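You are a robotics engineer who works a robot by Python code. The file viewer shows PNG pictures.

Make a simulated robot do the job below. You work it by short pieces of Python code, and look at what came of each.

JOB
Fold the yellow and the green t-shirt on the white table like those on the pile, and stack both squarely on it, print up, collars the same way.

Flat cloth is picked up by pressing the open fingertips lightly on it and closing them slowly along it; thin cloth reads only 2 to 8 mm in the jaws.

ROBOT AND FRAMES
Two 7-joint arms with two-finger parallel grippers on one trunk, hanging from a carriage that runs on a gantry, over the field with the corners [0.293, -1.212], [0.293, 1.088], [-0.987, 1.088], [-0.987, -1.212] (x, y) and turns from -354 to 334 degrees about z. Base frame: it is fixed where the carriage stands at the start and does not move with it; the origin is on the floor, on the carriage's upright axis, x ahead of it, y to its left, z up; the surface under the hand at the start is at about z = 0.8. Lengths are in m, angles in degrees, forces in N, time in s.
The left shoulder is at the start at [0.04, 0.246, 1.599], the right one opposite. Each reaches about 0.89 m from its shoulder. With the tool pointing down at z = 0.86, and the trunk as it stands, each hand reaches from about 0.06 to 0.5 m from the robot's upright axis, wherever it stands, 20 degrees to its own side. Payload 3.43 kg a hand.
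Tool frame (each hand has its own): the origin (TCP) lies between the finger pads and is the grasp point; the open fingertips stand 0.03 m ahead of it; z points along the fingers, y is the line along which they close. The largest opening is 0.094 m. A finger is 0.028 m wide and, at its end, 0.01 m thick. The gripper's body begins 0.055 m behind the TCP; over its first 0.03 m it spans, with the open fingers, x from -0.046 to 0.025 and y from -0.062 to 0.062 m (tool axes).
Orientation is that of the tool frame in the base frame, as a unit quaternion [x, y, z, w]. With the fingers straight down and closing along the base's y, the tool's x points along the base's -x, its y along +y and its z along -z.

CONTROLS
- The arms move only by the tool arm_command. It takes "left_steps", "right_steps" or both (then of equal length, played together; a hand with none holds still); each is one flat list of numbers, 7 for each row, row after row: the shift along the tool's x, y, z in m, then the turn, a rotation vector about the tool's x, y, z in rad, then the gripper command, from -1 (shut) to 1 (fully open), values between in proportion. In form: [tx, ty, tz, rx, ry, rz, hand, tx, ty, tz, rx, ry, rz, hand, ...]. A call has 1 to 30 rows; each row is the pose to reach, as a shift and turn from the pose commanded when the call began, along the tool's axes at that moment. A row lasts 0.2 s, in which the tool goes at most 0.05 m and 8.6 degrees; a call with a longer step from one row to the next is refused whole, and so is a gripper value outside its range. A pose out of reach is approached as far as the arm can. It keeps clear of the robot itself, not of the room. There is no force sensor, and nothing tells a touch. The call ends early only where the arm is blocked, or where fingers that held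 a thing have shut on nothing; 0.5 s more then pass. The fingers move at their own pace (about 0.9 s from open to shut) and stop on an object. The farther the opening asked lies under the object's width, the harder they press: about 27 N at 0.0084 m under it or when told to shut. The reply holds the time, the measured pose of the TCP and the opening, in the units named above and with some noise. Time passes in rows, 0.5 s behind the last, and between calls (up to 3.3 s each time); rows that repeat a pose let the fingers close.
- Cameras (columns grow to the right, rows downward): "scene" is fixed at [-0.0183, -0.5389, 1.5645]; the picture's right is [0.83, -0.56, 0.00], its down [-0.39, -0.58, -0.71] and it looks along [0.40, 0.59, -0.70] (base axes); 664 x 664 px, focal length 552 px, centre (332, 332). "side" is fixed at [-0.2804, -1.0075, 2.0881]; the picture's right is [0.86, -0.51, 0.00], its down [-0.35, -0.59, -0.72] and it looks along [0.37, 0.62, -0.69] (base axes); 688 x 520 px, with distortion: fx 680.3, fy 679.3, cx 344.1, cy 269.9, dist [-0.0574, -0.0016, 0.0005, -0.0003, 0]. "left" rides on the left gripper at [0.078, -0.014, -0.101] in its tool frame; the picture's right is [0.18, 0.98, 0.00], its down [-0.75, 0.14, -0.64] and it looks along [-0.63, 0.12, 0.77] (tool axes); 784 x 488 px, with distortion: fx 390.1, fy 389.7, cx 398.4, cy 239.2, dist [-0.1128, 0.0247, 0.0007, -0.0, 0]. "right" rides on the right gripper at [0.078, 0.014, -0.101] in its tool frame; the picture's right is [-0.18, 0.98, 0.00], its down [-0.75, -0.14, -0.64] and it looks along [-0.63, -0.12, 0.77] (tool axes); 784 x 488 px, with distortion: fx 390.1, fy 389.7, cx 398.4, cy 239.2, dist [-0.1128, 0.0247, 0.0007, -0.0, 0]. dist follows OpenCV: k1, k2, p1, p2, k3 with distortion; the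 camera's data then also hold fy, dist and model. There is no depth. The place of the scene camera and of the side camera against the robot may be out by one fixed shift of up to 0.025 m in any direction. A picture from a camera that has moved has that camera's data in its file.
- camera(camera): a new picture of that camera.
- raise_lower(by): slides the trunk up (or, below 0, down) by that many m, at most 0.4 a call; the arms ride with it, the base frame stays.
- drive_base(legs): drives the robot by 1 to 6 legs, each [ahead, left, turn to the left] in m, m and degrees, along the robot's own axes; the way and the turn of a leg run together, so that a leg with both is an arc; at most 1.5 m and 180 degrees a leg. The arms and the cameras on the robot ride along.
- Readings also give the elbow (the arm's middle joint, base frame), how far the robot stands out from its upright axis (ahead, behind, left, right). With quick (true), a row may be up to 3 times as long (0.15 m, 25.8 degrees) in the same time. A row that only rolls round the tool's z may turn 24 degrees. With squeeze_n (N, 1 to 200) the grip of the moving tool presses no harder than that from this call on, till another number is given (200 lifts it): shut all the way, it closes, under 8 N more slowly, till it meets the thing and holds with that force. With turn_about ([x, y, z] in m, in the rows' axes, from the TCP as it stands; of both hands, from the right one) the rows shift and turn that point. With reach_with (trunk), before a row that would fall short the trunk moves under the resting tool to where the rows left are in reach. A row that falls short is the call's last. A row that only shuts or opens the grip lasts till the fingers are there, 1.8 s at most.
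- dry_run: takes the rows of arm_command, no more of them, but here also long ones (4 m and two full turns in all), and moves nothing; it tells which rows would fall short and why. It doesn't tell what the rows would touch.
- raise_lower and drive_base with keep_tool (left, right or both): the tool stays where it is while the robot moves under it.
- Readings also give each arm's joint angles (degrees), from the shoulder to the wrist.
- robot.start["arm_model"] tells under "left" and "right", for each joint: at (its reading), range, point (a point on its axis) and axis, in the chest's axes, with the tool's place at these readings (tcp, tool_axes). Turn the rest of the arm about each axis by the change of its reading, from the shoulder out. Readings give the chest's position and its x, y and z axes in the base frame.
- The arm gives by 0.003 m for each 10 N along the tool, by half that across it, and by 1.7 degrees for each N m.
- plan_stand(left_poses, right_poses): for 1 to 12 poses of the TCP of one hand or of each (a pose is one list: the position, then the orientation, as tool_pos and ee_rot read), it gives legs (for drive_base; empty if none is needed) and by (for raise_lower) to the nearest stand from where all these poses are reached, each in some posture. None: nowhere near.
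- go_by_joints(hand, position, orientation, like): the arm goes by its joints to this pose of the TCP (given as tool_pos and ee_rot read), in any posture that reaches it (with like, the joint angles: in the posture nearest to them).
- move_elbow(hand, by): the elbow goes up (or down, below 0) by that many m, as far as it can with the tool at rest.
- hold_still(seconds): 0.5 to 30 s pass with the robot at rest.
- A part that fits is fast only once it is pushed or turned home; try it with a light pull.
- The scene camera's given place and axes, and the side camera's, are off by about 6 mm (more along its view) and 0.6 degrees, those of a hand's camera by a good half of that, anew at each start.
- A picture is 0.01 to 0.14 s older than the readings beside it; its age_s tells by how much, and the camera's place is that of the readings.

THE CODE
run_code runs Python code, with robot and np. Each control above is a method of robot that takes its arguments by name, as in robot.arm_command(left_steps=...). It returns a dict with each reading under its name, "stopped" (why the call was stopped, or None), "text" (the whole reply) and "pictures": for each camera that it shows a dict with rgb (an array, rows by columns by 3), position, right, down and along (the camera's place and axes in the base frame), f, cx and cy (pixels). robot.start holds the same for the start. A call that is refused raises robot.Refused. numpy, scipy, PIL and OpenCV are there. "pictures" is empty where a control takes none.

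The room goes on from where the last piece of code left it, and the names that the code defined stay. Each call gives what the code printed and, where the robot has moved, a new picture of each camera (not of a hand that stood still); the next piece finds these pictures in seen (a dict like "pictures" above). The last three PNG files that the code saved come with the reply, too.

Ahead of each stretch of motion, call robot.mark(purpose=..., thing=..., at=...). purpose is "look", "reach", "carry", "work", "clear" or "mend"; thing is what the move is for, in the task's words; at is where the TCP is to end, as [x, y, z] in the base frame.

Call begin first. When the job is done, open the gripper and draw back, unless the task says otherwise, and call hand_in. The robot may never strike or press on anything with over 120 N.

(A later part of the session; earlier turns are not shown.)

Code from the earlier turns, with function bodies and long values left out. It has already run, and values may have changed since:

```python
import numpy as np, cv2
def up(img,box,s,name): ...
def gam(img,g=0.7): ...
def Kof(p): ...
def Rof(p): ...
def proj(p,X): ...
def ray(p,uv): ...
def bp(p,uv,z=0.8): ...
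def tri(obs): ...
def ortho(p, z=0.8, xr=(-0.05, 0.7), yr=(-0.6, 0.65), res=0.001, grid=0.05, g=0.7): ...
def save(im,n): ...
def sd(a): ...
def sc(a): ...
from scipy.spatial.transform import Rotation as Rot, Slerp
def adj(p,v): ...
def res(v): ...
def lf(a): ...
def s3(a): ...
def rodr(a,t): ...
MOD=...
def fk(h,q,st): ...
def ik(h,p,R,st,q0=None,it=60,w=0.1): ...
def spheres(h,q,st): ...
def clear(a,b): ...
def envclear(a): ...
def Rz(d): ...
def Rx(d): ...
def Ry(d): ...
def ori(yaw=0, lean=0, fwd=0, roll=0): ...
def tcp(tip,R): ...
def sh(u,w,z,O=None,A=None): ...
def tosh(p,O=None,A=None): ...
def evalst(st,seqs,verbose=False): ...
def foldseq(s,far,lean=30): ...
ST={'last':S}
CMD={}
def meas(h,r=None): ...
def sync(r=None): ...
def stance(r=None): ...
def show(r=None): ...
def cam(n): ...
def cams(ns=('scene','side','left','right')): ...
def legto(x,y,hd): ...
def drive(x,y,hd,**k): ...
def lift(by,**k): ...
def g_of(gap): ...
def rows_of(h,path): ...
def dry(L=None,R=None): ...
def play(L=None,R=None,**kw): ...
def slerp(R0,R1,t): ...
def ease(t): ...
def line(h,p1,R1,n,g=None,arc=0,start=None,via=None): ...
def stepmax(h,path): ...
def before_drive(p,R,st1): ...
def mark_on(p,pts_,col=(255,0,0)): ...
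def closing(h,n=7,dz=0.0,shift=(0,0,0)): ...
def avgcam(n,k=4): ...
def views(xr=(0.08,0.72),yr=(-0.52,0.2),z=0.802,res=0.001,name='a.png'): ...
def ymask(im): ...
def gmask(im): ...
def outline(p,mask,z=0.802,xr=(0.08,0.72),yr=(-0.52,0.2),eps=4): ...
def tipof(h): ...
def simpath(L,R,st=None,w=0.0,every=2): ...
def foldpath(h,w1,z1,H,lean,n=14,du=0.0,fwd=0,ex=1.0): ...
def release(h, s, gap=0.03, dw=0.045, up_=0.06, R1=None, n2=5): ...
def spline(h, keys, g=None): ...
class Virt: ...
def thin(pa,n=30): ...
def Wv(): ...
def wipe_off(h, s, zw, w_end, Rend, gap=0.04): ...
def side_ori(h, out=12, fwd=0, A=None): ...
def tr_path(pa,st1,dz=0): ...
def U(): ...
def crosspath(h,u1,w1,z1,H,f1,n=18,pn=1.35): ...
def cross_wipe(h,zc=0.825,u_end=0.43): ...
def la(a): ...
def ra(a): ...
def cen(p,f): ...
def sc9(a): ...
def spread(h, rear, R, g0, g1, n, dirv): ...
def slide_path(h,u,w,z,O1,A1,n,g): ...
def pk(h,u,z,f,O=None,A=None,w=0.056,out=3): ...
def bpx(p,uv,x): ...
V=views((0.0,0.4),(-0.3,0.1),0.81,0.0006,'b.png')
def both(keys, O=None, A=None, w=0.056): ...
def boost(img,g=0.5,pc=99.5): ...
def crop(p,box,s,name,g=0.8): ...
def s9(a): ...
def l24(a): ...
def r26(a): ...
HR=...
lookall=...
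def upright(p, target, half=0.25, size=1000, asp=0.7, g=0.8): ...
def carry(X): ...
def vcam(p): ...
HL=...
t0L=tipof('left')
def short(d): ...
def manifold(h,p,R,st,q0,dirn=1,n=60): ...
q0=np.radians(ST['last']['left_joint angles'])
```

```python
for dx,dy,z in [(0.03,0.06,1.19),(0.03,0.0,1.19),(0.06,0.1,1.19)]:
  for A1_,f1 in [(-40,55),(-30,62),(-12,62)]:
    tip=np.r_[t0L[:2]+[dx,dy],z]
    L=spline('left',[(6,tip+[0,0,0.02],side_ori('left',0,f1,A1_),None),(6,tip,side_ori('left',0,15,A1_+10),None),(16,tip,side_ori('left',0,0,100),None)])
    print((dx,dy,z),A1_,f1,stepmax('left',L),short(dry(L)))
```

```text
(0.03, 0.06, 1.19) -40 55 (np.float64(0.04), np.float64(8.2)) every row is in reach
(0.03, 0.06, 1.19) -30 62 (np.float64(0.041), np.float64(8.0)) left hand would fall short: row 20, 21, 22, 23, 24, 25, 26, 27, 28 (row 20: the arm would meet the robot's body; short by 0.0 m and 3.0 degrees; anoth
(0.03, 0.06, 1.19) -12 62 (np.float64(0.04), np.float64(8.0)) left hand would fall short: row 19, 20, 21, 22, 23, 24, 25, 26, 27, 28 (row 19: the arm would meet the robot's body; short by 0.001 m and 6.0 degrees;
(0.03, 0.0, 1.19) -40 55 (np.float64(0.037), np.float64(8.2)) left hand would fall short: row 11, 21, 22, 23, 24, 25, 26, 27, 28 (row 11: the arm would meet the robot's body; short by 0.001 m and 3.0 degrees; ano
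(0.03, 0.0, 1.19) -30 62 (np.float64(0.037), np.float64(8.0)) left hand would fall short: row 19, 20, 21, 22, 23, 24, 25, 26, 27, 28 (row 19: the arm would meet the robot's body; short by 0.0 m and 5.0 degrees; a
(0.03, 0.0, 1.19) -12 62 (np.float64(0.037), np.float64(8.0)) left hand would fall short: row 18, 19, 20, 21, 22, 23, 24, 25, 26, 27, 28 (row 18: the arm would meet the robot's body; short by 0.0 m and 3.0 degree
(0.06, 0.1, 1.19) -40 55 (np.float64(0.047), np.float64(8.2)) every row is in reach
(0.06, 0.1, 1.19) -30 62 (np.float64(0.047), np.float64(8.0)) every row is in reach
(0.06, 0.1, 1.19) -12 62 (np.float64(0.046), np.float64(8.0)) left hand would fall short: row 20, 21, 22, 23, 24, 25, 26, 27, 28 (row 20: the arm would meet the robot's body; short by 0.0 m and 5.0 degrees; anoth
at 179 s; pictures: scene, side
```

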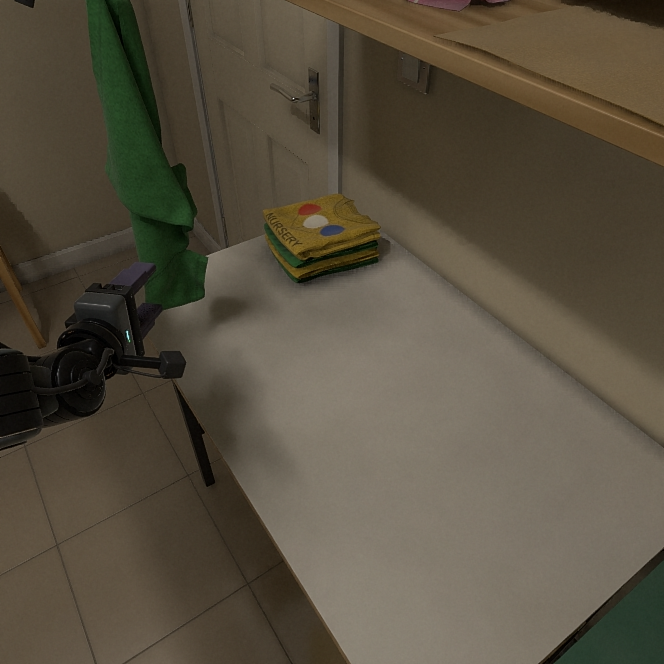

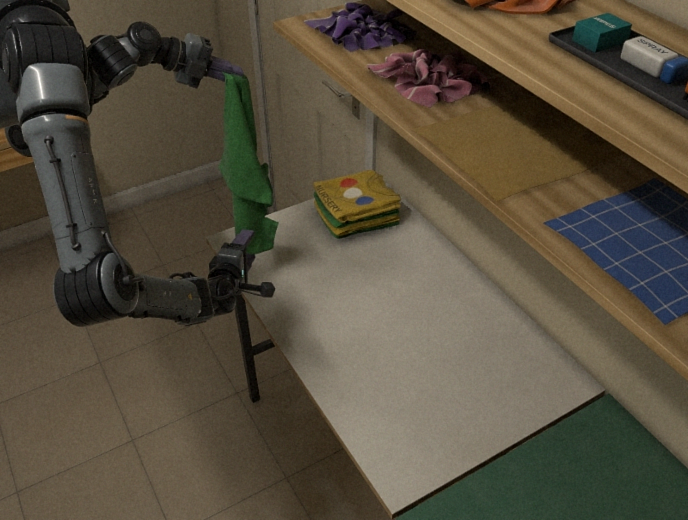

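```python
robot.mark(purpose='carry',thing="green t-shirt to the front of the table's free part",at=[0.0,-0.03,1.22])
drive(-0.50,-0.15,0); show()
t0L=tipof('left'); tip=np.r_[t0L[:2]+[0.06,0.1],1.20]
L=spline('left',[(7,tip+[0,0,0.02],side_ori('left',0,62,-32),None),(6,tip,side_ori('left',0,15,-22),None),(17,tip,side_ori('left',0,0,110),None)])
tR=tipof('right')
R=spline('right',[(10,(tip[0]-0.19,tip[1]-0.15,0.99),ori(38,0,62),g_of(0.045)),(20,(tip[0]-0.19,tip[1]-0.15,0.99),None,None)])
d=dry(L,R); print(tip,stepmax('left',L),stepmax('right',R),d)
```

```text
t 182.1 stopped None stance [-0.505 -0.148 -0.172  1.62 ]
  left tcp [-0.0905 -0.122   1.3786] err mm [0. 0. 0.] z [ 0.86 -0.18 -0.47] gap 0.007 q [-6.7, -6.5, -51.9, 134.5, 71.8, -48.2, -144.7] elb [-0.484, 0.035, 1.286]
  right tcp [-0.1855 -0.3488  1.0811] err mm [0. 0. 0.] z [ 0.66  0.73 -0.21] gap 0.0497 q [-17.0, 47.9, -42.7, 92.0, 6.8, 30.3, -66.0] elb [-0.515, -0.631, 1.381]
[-0.00462315 -0.02746674  1.2       ] (np.float64(0.04), np.float64(8.0)) (np.float64(0.025), np.float64(9.5)) every row is in reach
at 182 s; pictures: scene, right, left, side
```

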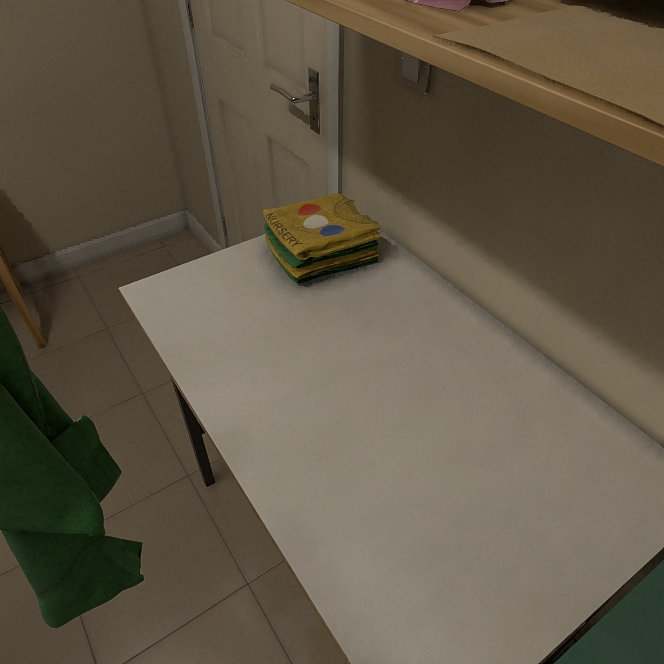

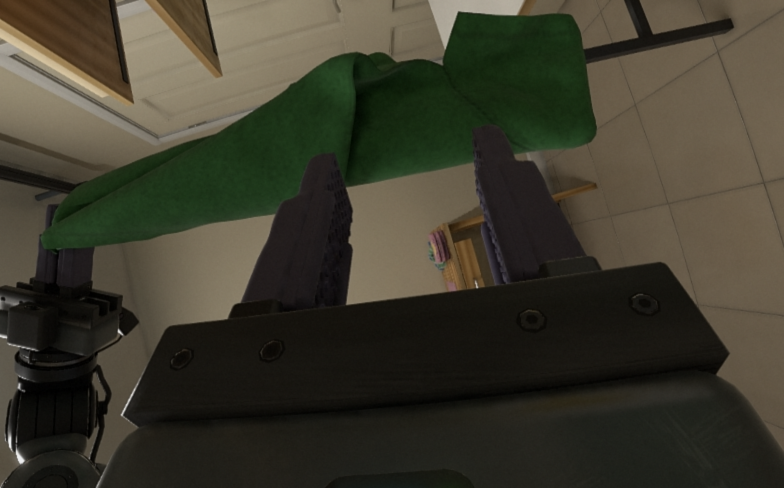

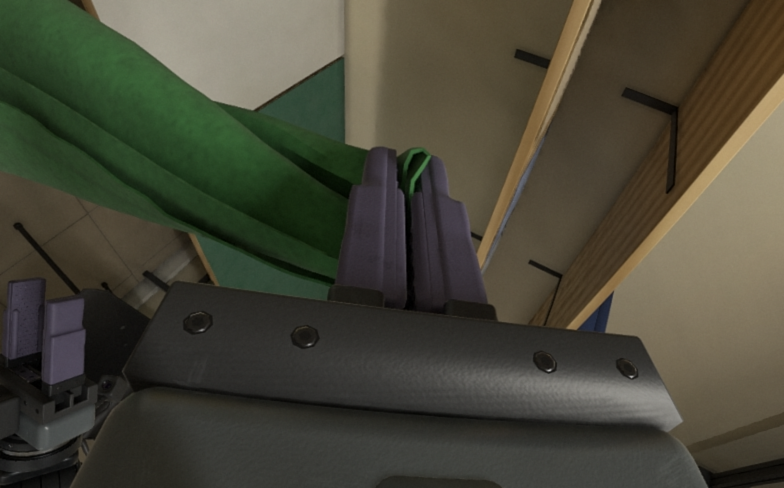

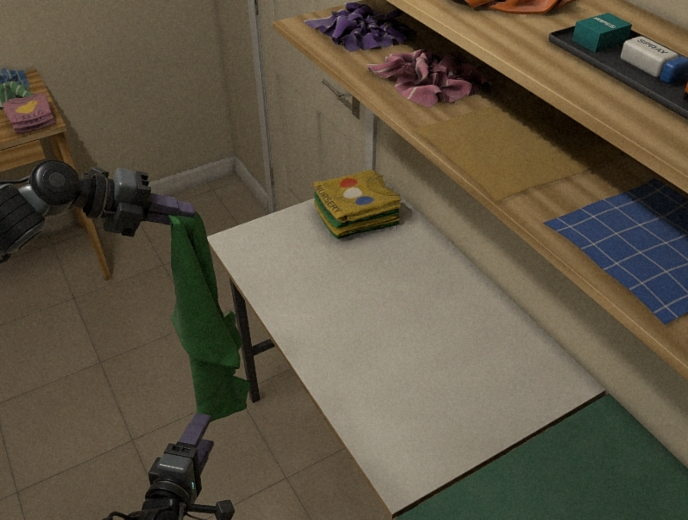

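```python
R=spline('right',[(16,(tip[0]-0.17,tip[1]-0.14,1.0),ori(38,0,62),g_of(0.045))])
d=dry(L,R+[R[-1]]*14); print(stepmax('right',R),d)
if d.startswith('every'):
    robot.mark(purpose='reach',thing="second hem corner of the green t-shirt",at=[-0.07,-0.06,0.95])
    play(L,R); show(); lookall(); lookall()
    save(np.hstack([upright(p,(tip[0]-0.02,tip[1],0.95),0.28,1100,0.5)['rgb'] for p in (HR,V['side'],V['scene'])]),'a.png')
```

```text
(np.float64(0.011), np.float64(5.9)) every row is in reach
  >> ["left joints allow a turn about the tool's z of: [360.0, 0.0]", "right joints allow a turn about the tool's z of: [120.0, -230.0]"]
t 192.2 stopped None stance [-0.504 -0.148 -0.172  1.621]
  left tcp [-0.0043 -0.0262  1.2299] err mm [ 0.3  1.3 -0.1] z [-0.  0. -1.] gap 0.0066 q [80.7, 24.5, -98.4, 85.8, -77.2, -7.5, 171.2] elb [-0.147, 0.209, 1.564]
  right tcp [-0.1946 -0.1825  1.014 ] err mm [ 0.9  1.3 -0.1] z [ 0.7   0.54 -0.46] gap 0.0448 q [-23.4, 14.0, -31.4, 88.0, -3.1, 1.2, -3.0] elb [-0.573, -0.46, 1.305]
at 194 s; pictures: scene, right, left, side, a.png
```

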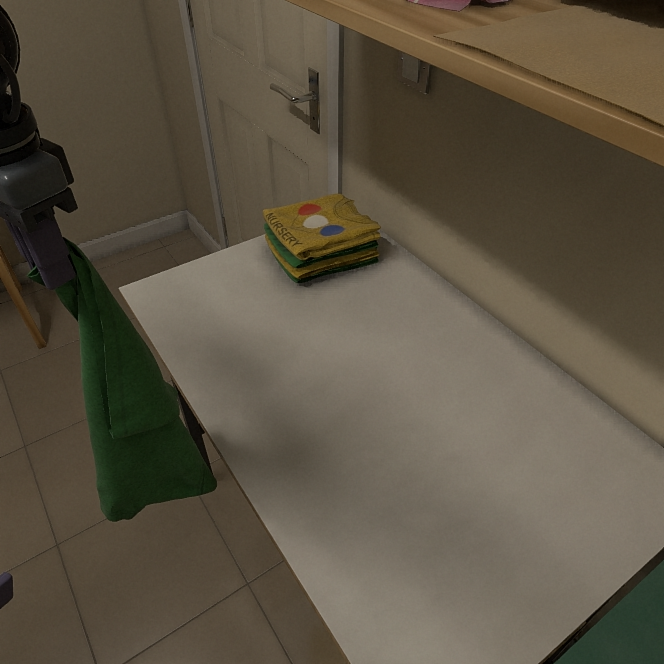

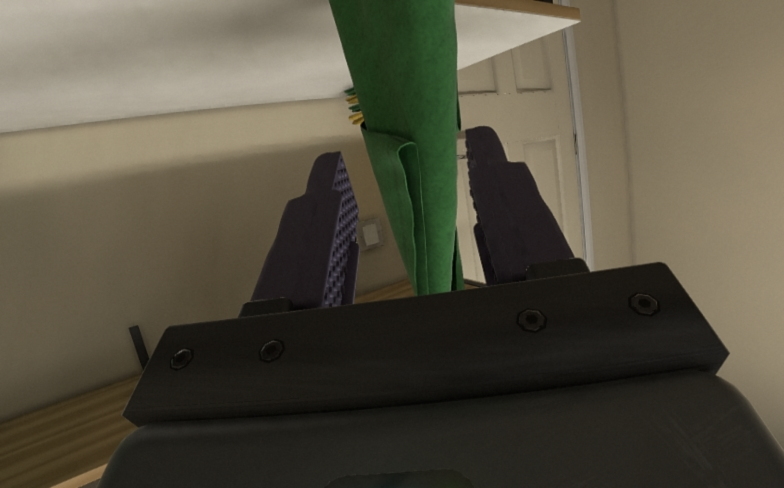

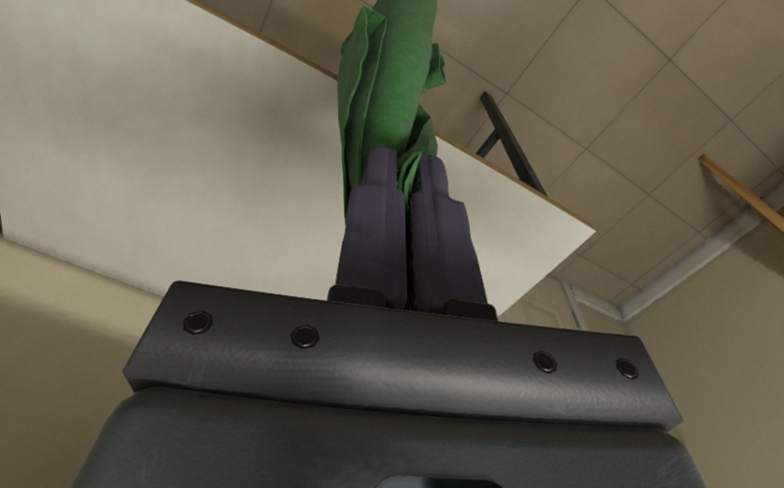

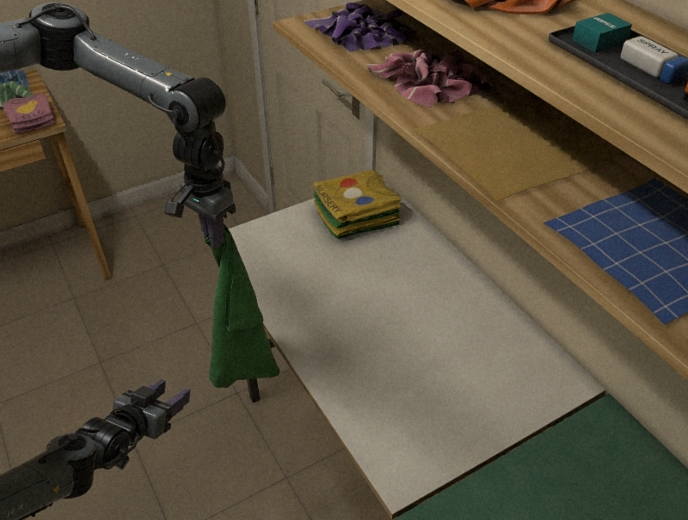

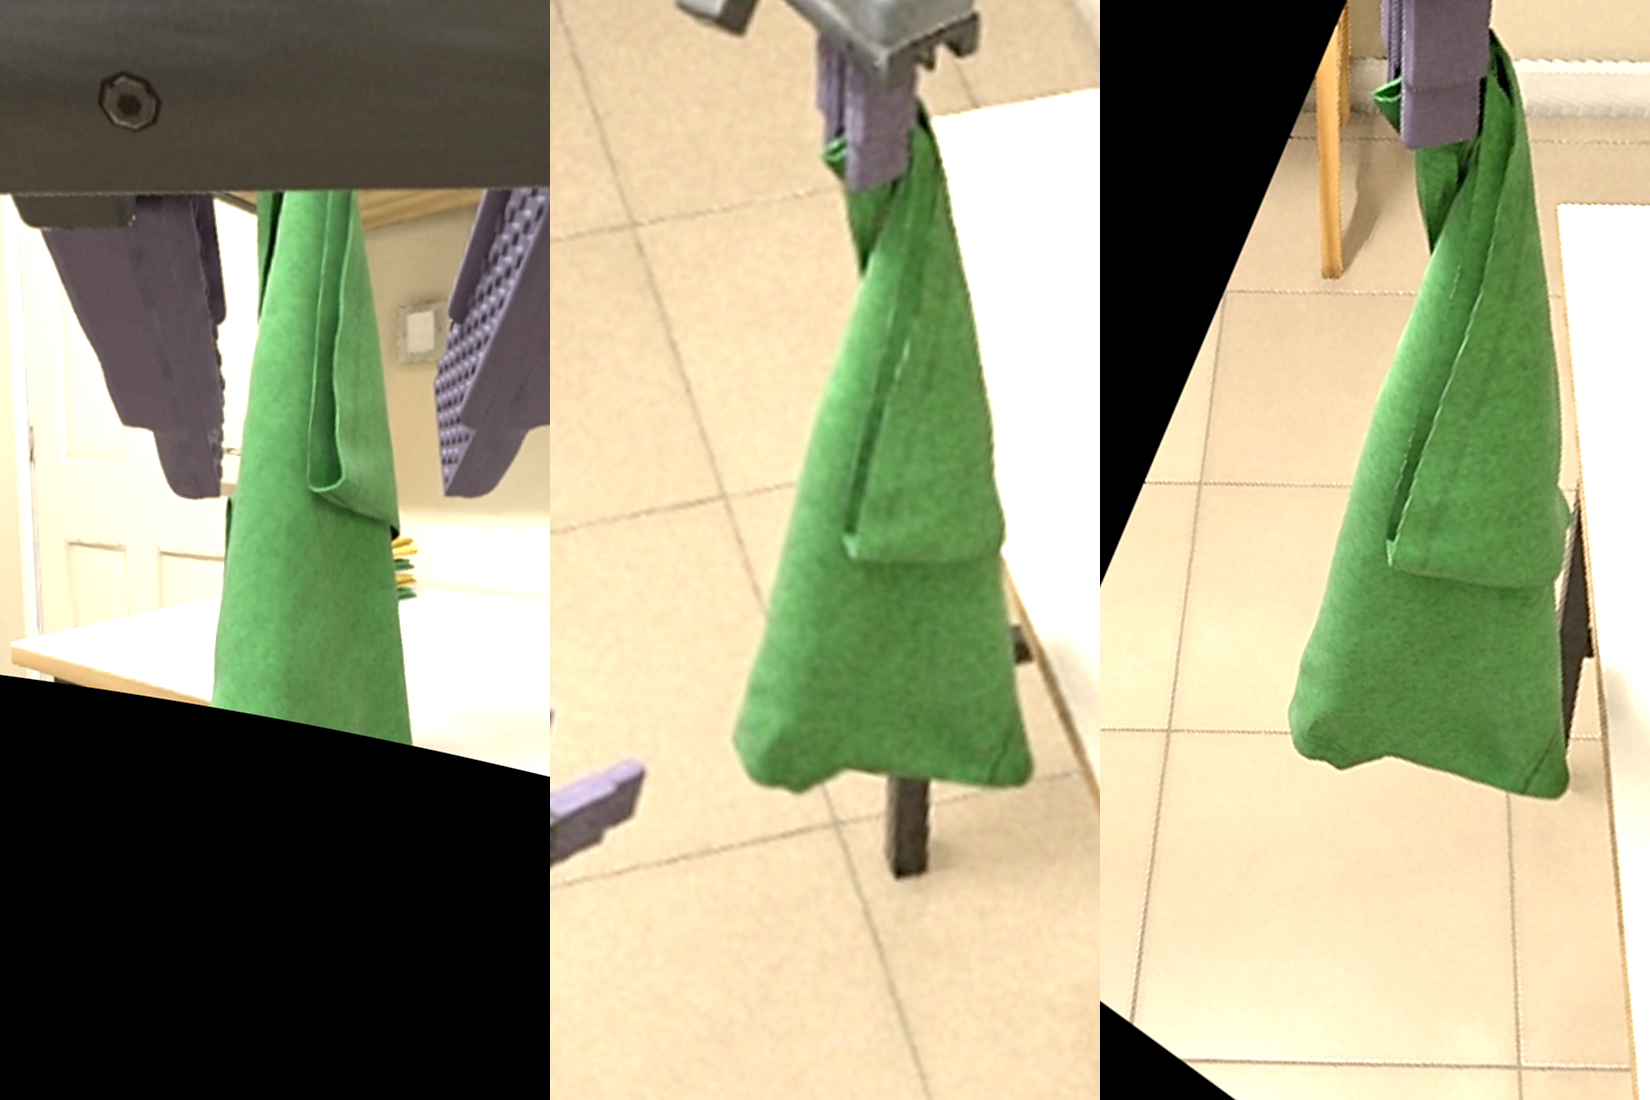

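```python
tg_=(tip[0]-0.02,tip[1],0.95)
QR,QS,QC=[upright(p,tg_,0.28,1100,0.5) for p in (HR,V['side'],V['scene'])]
o=[(QR,np.array((320,491))),(QS,np.array((850-550,556))),(QC,np.array((1391-1100,566)))]
print(tri(o)); print(tri(o+[(HL,np.array((367,9)))])); print(tri([o[0],(HL,np.array((367,9)))]))
print('seam',tri([(QR,np.array((393,525))),(QC,np.array((1550-1100,586)))]))
Bc=tri(o)[0]
print(bp(QC,[(1420-1100,574),(1470-1100,584)],Bc[2]).round(3))
save(np.hstack([upright(p,Bc+[0,0,0.02],0.07,900,0.6)['rgb'] for p in (HR,V['scene'],HL)]),'a.png')
```

```text
(array([-0.01918413, -0.05635359,  0.97727661]), [array([8.6, 6.5]), array([ 0.8, -3.2]), array([-6.1, -6.8])])
(array([-0.01836903, -0.05834937,  0.97853286]), [array([13.,  4.]), array([ 3.5, -2.3]), array([-4.4, -5.3]), array([ 5.1, -1.9])])
(array([-0.01846492, -0.05705632,  0.98083695]), [array([10.7, -0.9]), array([ 6.5, -0.7])])
seam (array([ 0.06147877, -0.05045591,  0.95646049]), [array([4.6, 3.2]), array([-2.3, -6.2])])
[[-0.002 -0.065  0.977]
 [ 0.022 -0.071  0.977]]
at 194 s; pictures: a.png
```

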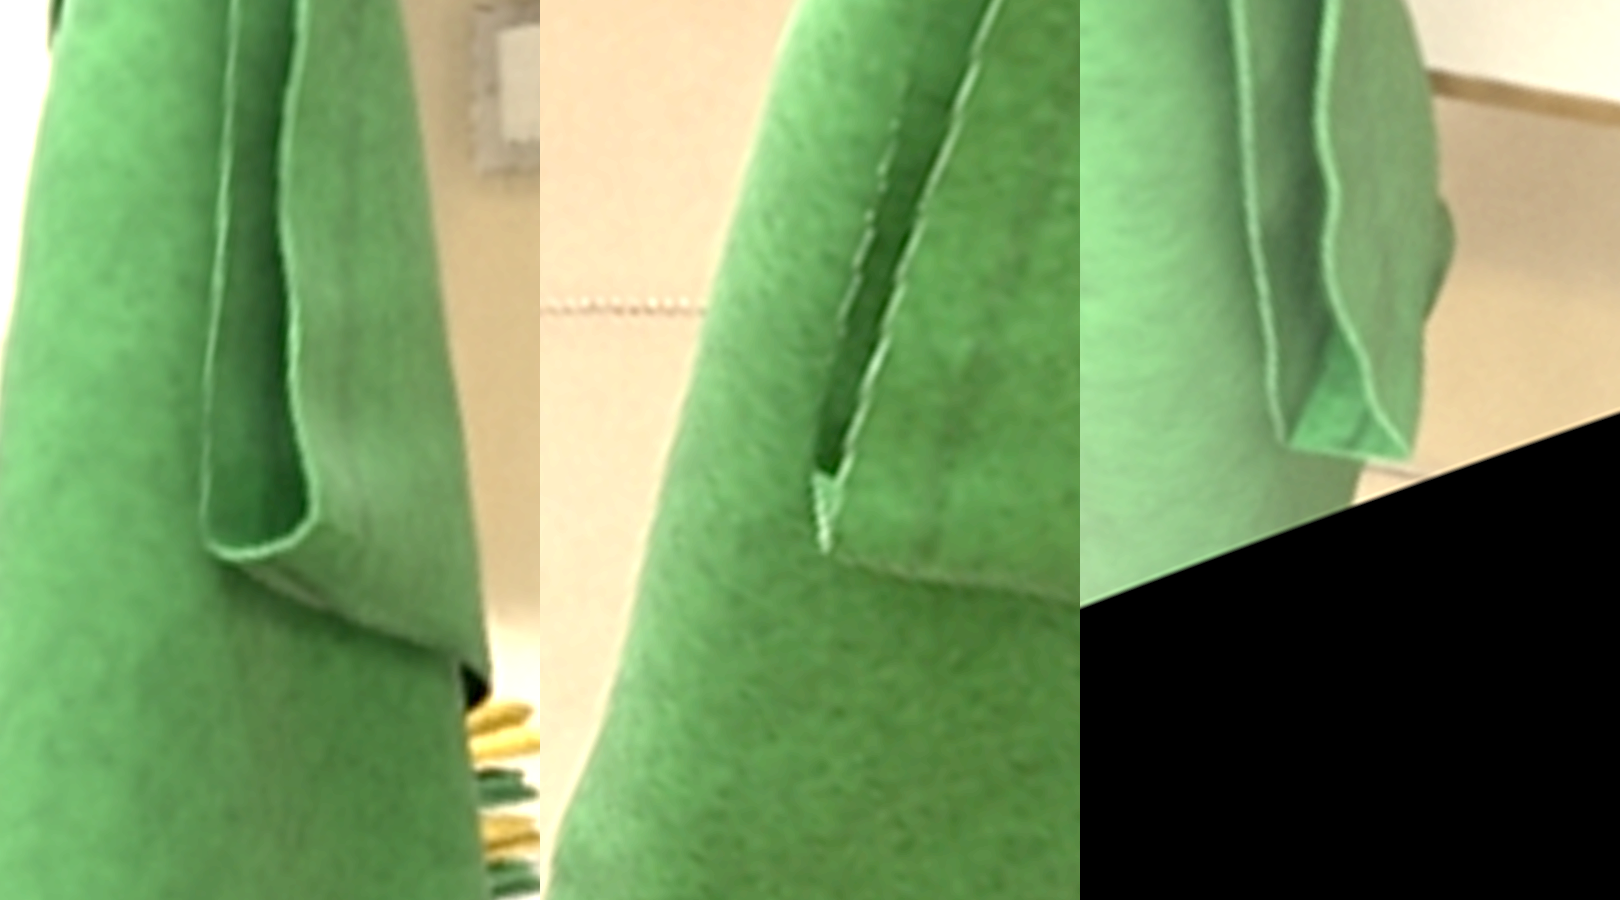

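```python
Bc=np.array([-0.019,-0.0565,0.979]); RB=ori(16,0,64)
side=np.array([np.sin(np.radians(16)),-np.cos(np.radians(16)),0])
Gc=Bc+side*0.005+[0,0,0.022]
R=spline('right',[(7,Gc-RB[:,2]*0.03,RB,g_of(0.036))])
d=dry(None,R+[(tcp(Gc+RB[:,2]*0.025,RB),RB,0)]); print(d)
if d.startswith('every'):
    play(None,R); show(); lookall()
    QR=upright(HR,Bc+[0,0,0.02],0.07,900,0.6); QL=upright(HL,Bc+[0,0,0.02],0.07,900,0.6); QC=upright(V['scene'],Bc+[0,0,0.02],0.07,900,0.6)
    ims=[]
    for q in (QR,QC,QL):
        im=q['rgb'].copy(); T=Gc+RB[:,2]*0.025
        for sgn in (1,-1):
            a=proj(q,[T+RB[:,1]*sgn*0.018+RB[:,0]*e-RB[:,2]*k for e,k in [(0.014,0.03),(0.014,0),(-0.014,0),(-0.014,0.03)]]); cv2.polylines(im,[a.astype(np.int32)],False,(255,0,0),1)
        u=proj(q,Bc)[0]; cv2.circle(im,(int(u[0]),int(u[1])),5,(0,0,255),1); ims.append(im)
    save(np.hstack(ims),'a.png')
```

```text
every row is in reach
  >> ["right joints allow a turn about the tool's z of: [20.0, -280.0]"]
t 196.9 stopped None stance [-0.505 -0.148 -0.172  1.62 ]
  left tcp [-0.0043 -0.0266  1.23  ] err mm [0.3 0.9 0. ] z [-0.  0. -1.] gap 0.0066 q [80.7, 24.5, -98.4, 85.8, -77.3, -7.4, 171.1] elb [-0.147, 0.209, 1.564]
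  right tcp [-0.0686 -0.0754  1.0275] err mm [0.9 0.8 0.2] z [ 0.86  0.25 -0.44] gap 0.0357 q [-2.1, -6.4, -47.7, 62.6, 30.9, -2.4, 8.0] elb [-0.456, -0.334, 1.286]
at 198 s; pictures: scene, right, side, a.png
```

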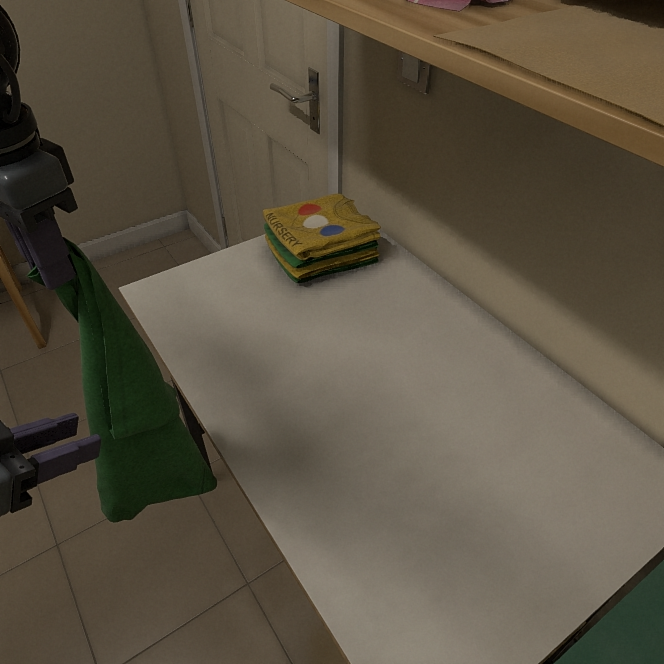

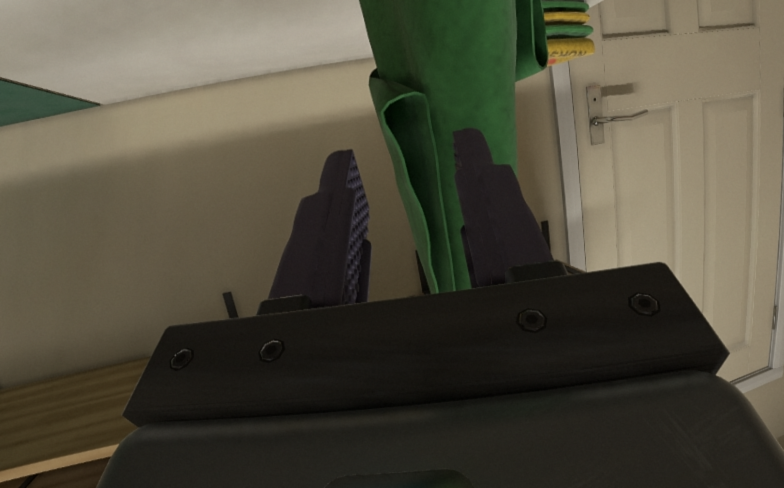

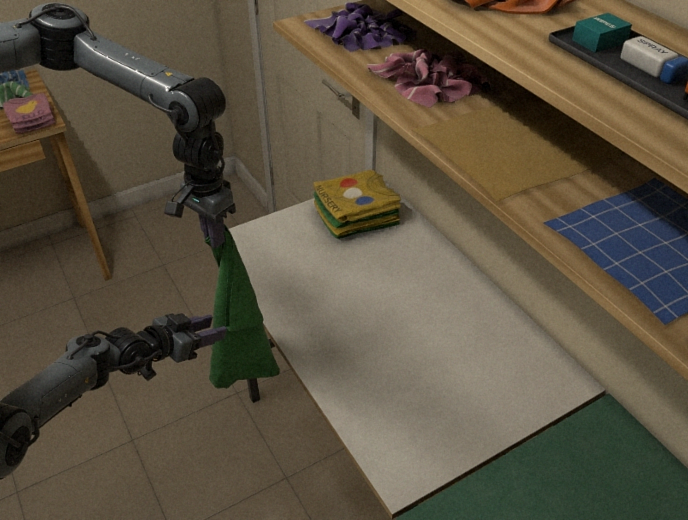

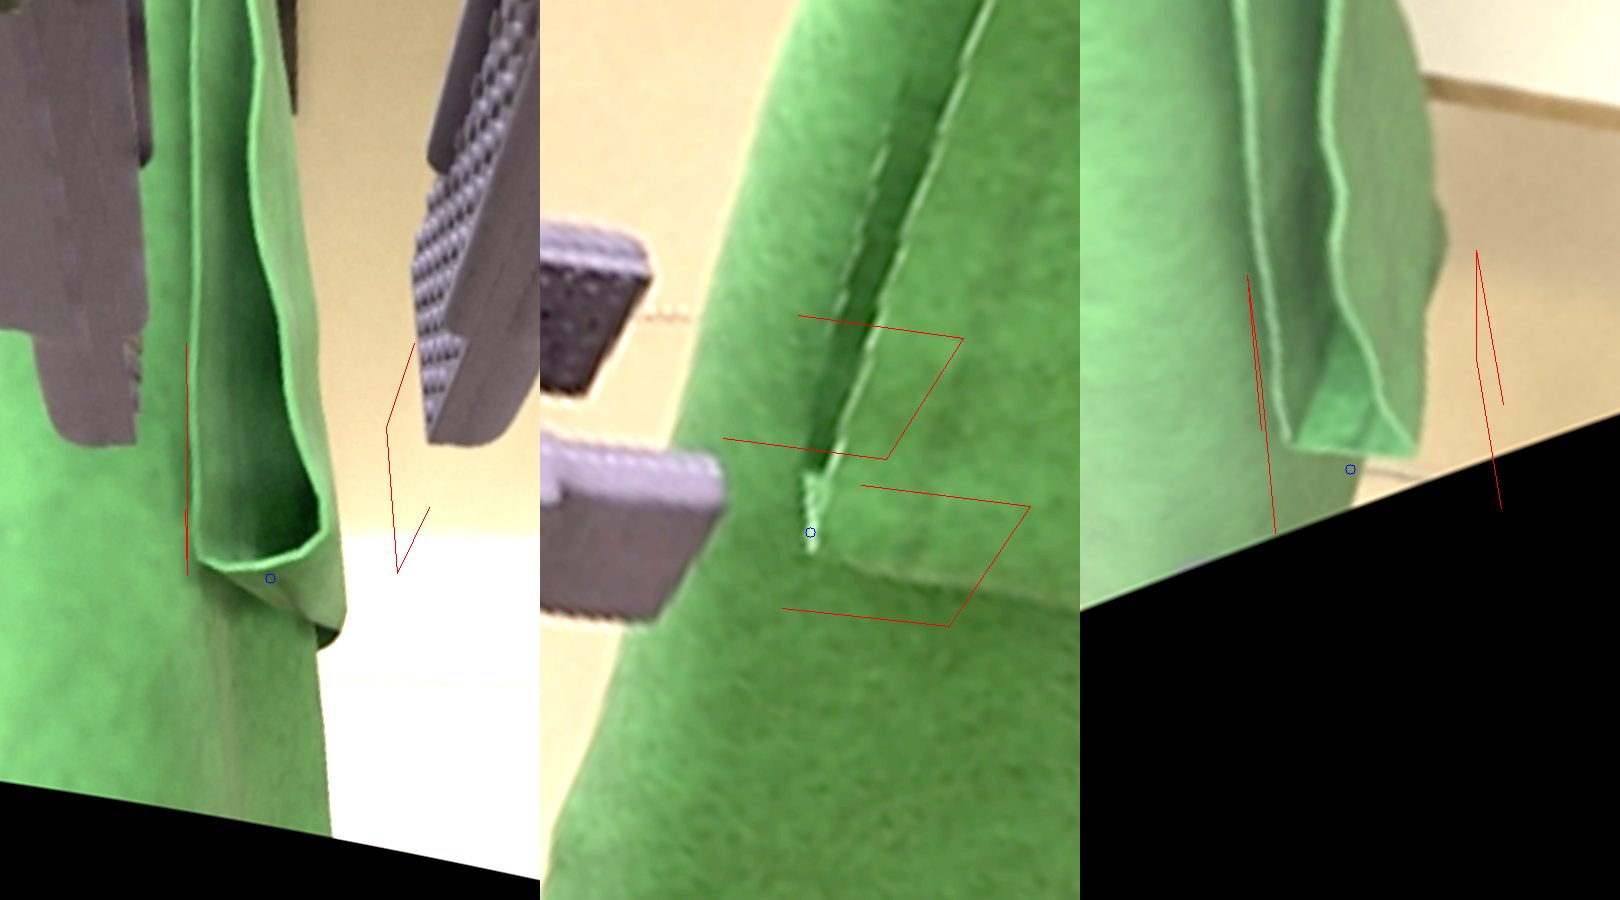

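```python
with Virt() as v:
    v.add(None,spline('right',[(3,Gc-RB[:,2]*0.010+[0,0.012,0.001],RB,g_of(0.04)),(4,Gc+RB[:,2]*0.026+[0,0.005,0.005],RB,None)]))
    v.add(None,closing('right',n=4,shift=(0,-0.004,0)))
R=v.P['right']; d=dry(None,R); print(d)
if d.startswith('every'):
    play(None,R); show(); lookall()
    save(np.hstack([upright(p,Bc+[0,0,0.02],0.07,900,0.6)['rgb'] for p in (HR,V['scene'],HL)]),'a.png')
```

```text
every row is in reach
  >> ["right joints allow a turn about the tool's z of: [20.0, -290.0]"]
t 202.2 stopped None stance [-0.504 -0.148 -0.172  1.62 ]
  left tcp [-0.0041 -0.0263  1.2301] err mm [0.5 1.2 0.1] z [-0.  0. -1.] gap 0.0066 q [80.7, 24.5, -98.4, 85.8, -77.2, -7.4, 171.1] elb [-0.147, 0.209, 1.564]
  right tcp [-0.0203 -0.0601  1.008 ] err mm [0.8 1.2 0.2] z [ 0.86  0.25 -0.44] gap 0.0042 q [20.3, -6.8, -82.7, 39.4, 41.0, -16.3, 47.1] elb [-0.346, -0.324, 1.31]
at 202 s; pictures: scene, right, side, a.png
```

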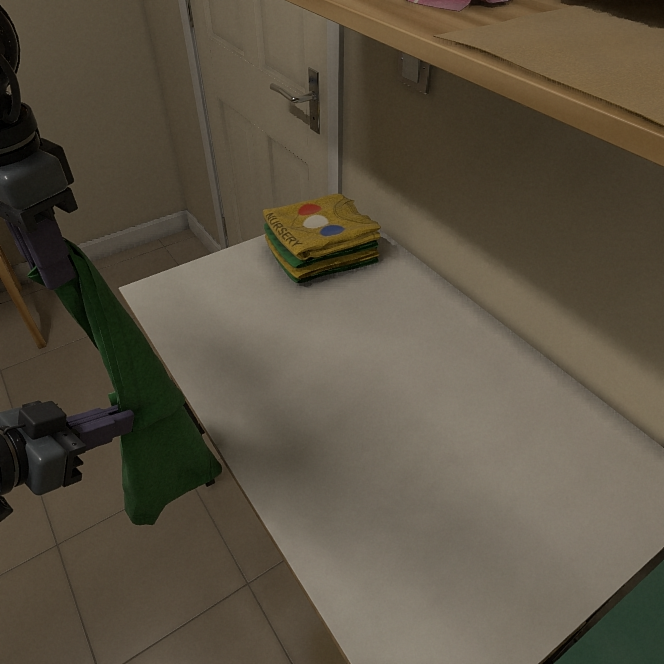

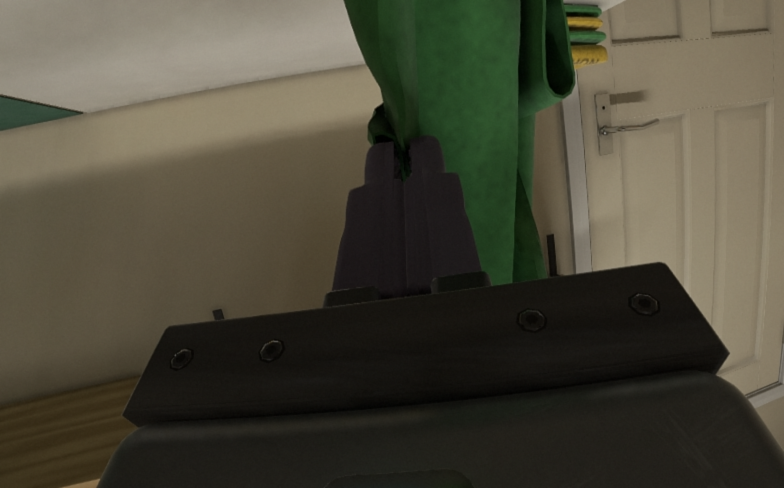

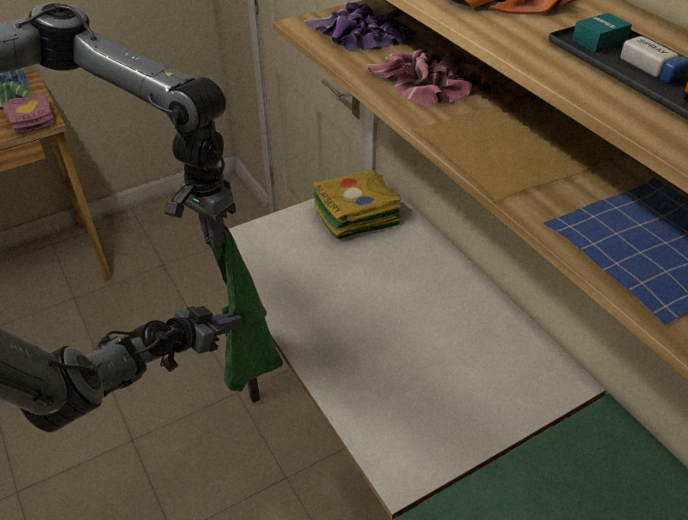

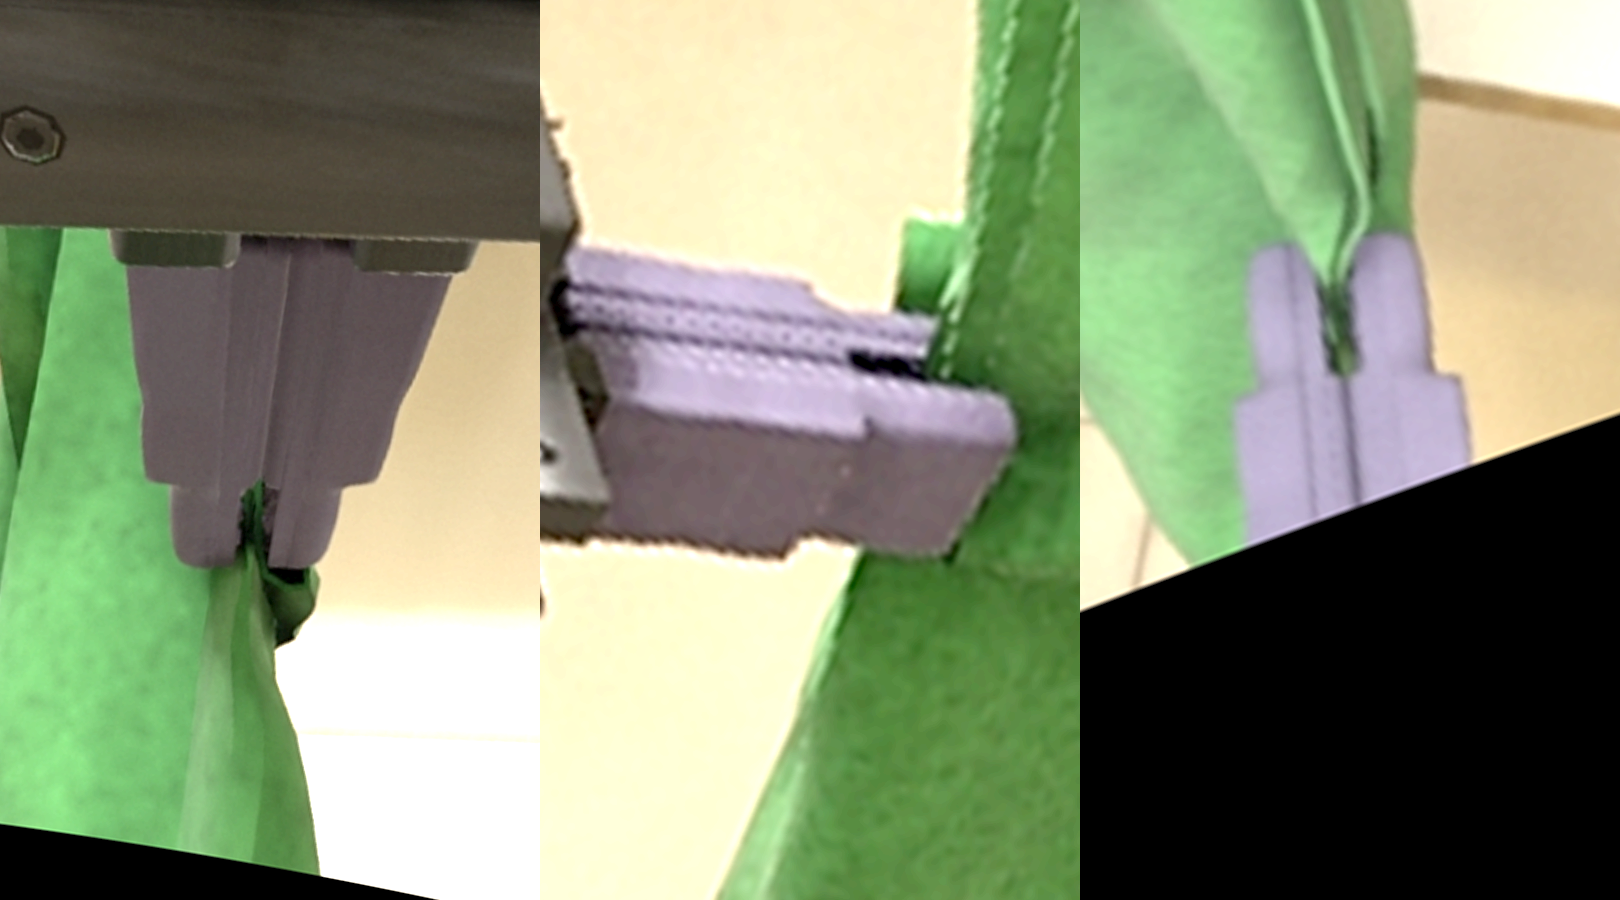

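```python
tR=tipof('right')
R=spline('right',[(6,tR+[-0.03,-0.09,0.03],ori(25,0,62),None)])
d=dry(None,R); print(d, np.linalg.norm(tR-tipof('left')),np.linalg.norm(tR+[-0.03,-0.09,0.03]-tipof('left')))
if d.startswith('every'):
    robot.mark(purpose='work',thing="spread the green t-shirt by its hem corners",at=[0.0,-0.28,1.2])
    play(None,R); show(); lookall()
    save(np.hstack([upright(p,tipof('right')+[0.02,0.03,0.0],0.16,900,0.6)['rgb'] for p in (HR,V['scene'],HL)]),'a.png')
```

```text
every row is in reach 0.20730326982511382 0.2115055479895359
  >> ["right joints allow a turn about the tool's z of: [180.0, -260.0]"]
t 204.1 stopped None stance [-0.504 -0.148 -0.166  1.62 ]
  left tcp [-0.0042 -0.0263  1.23  ] err mm [0.4 1.2 0. ] z [-0.  0. -1.] gap 0.0066 q [80.8, 24.5, -98.4, 85.8, -77.3, -7.4, 171.1] elb [-0.147, 0.209, 1.564]
  right tcp [-0.0485 -0.1538  1.0397] err mm [0.7 1.3 1. ] z [ 0.8   0.37 -0.47] gap 0.0042 q [20.6, 20.7, -85.2, 75.4, 34.6, -21.0, 43.3] elb [-0.348, -0.485, 1.314]
at 206 s; pictures: scene, right, side, a.png
```

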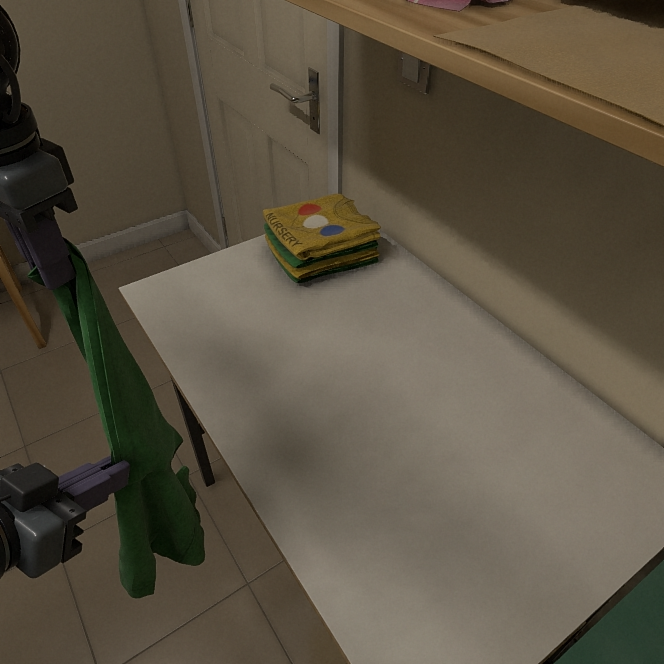

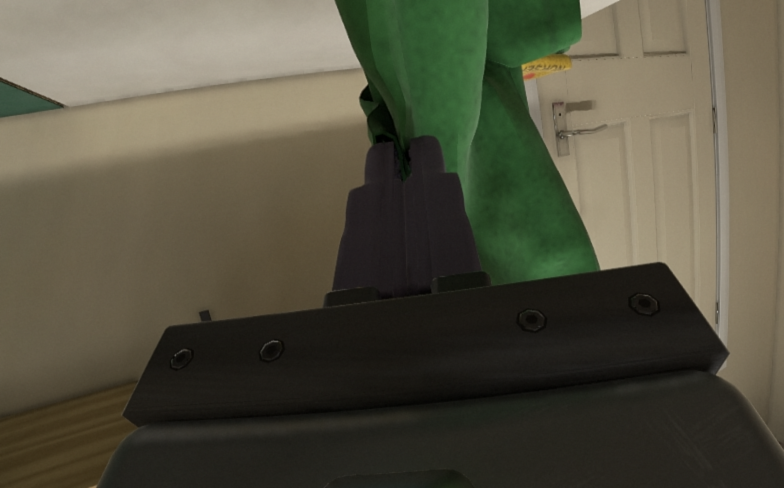

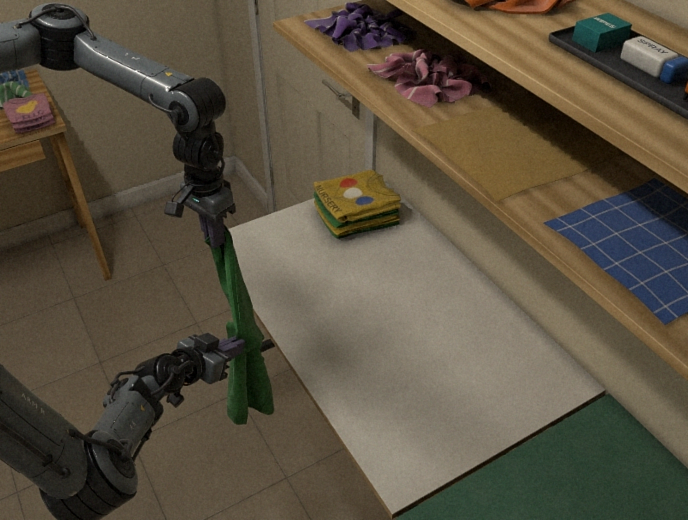

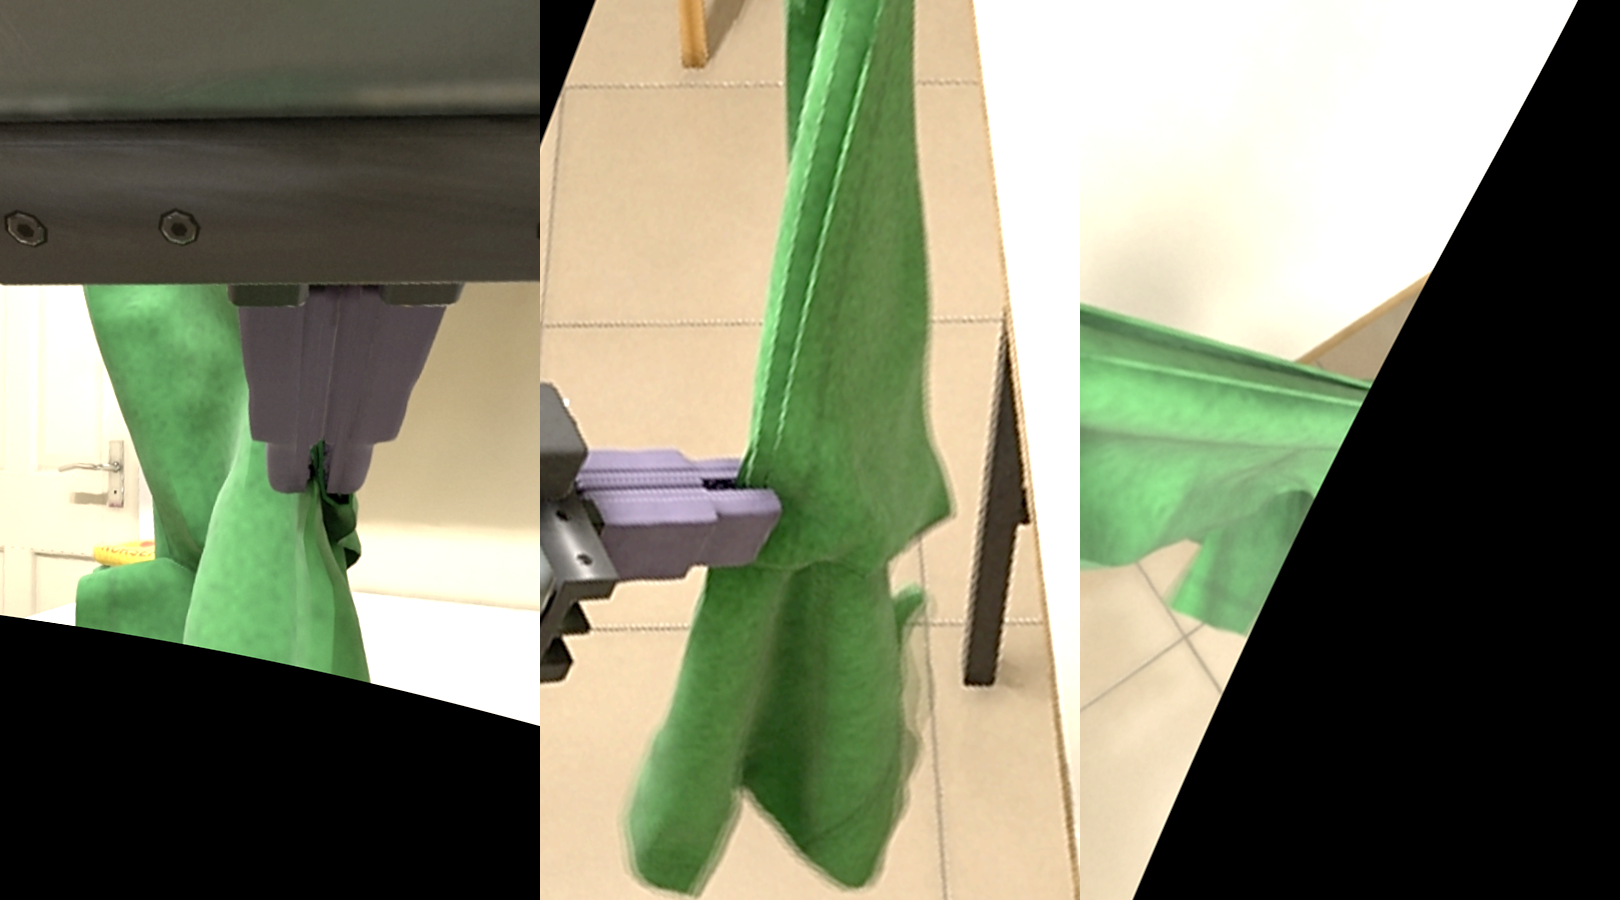

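```python
RB=ori(36,0,66); T1=np.array([0.004,-0.112,1.0])
R=spline('right',[(5,T1,RB,None),(1,T1,RB,g_of(0.03)),(2,T1+RB[:,2]*0.004,RB,None),(3,T1+RB[:,2]*0.014+[0,0,0.004],RB,None)])
d=dry(None,R); print(d)
if d.startswith('every'):
    robot.mark(purpose='mend',thing="free the pleat caught with the green t-shirt's hem corner",at=list(R[-1][0]))
    play(None,R); show(); lookall(); lookall()
    save(np.hstack([upright(p,tipof('right')+[0.0,0.02,0.0],0.1,900,0.6)['rgb'] for p in (HR,V['scene'],HL)]),'a.png')
```

```text
every row is in reach
  >> ["right joints allow a turn about the tool's z of: [190.0, -270.0]"]
t 208.9 stopped None stance [-0.504 -0.148 -0.172  1.62 ]
  left tcp [-0.0042 -0.0263  1.2301] err mm [0.4 1.2 0.1] z [-0.  0. -1.] gap 0.0066 q [80.7, 24.5, -98.4, 85.8, -77.3, -7.4, 171.1] elb [-0.147, 0.209, 1.564]
  right tcp [-0.0076 -0.1186  1.0104] err mm [ 0.2  2.  -0.1] z [ 0.74  0.54 -0.41] gap 0.0304 q [26.1, 12.0, -87.3, 54.8, 26.9, -3.5, 49.1] elb [-0.315, -0.435, 1.318]
at 212 s; pictures: scene, right, side, a.png
```

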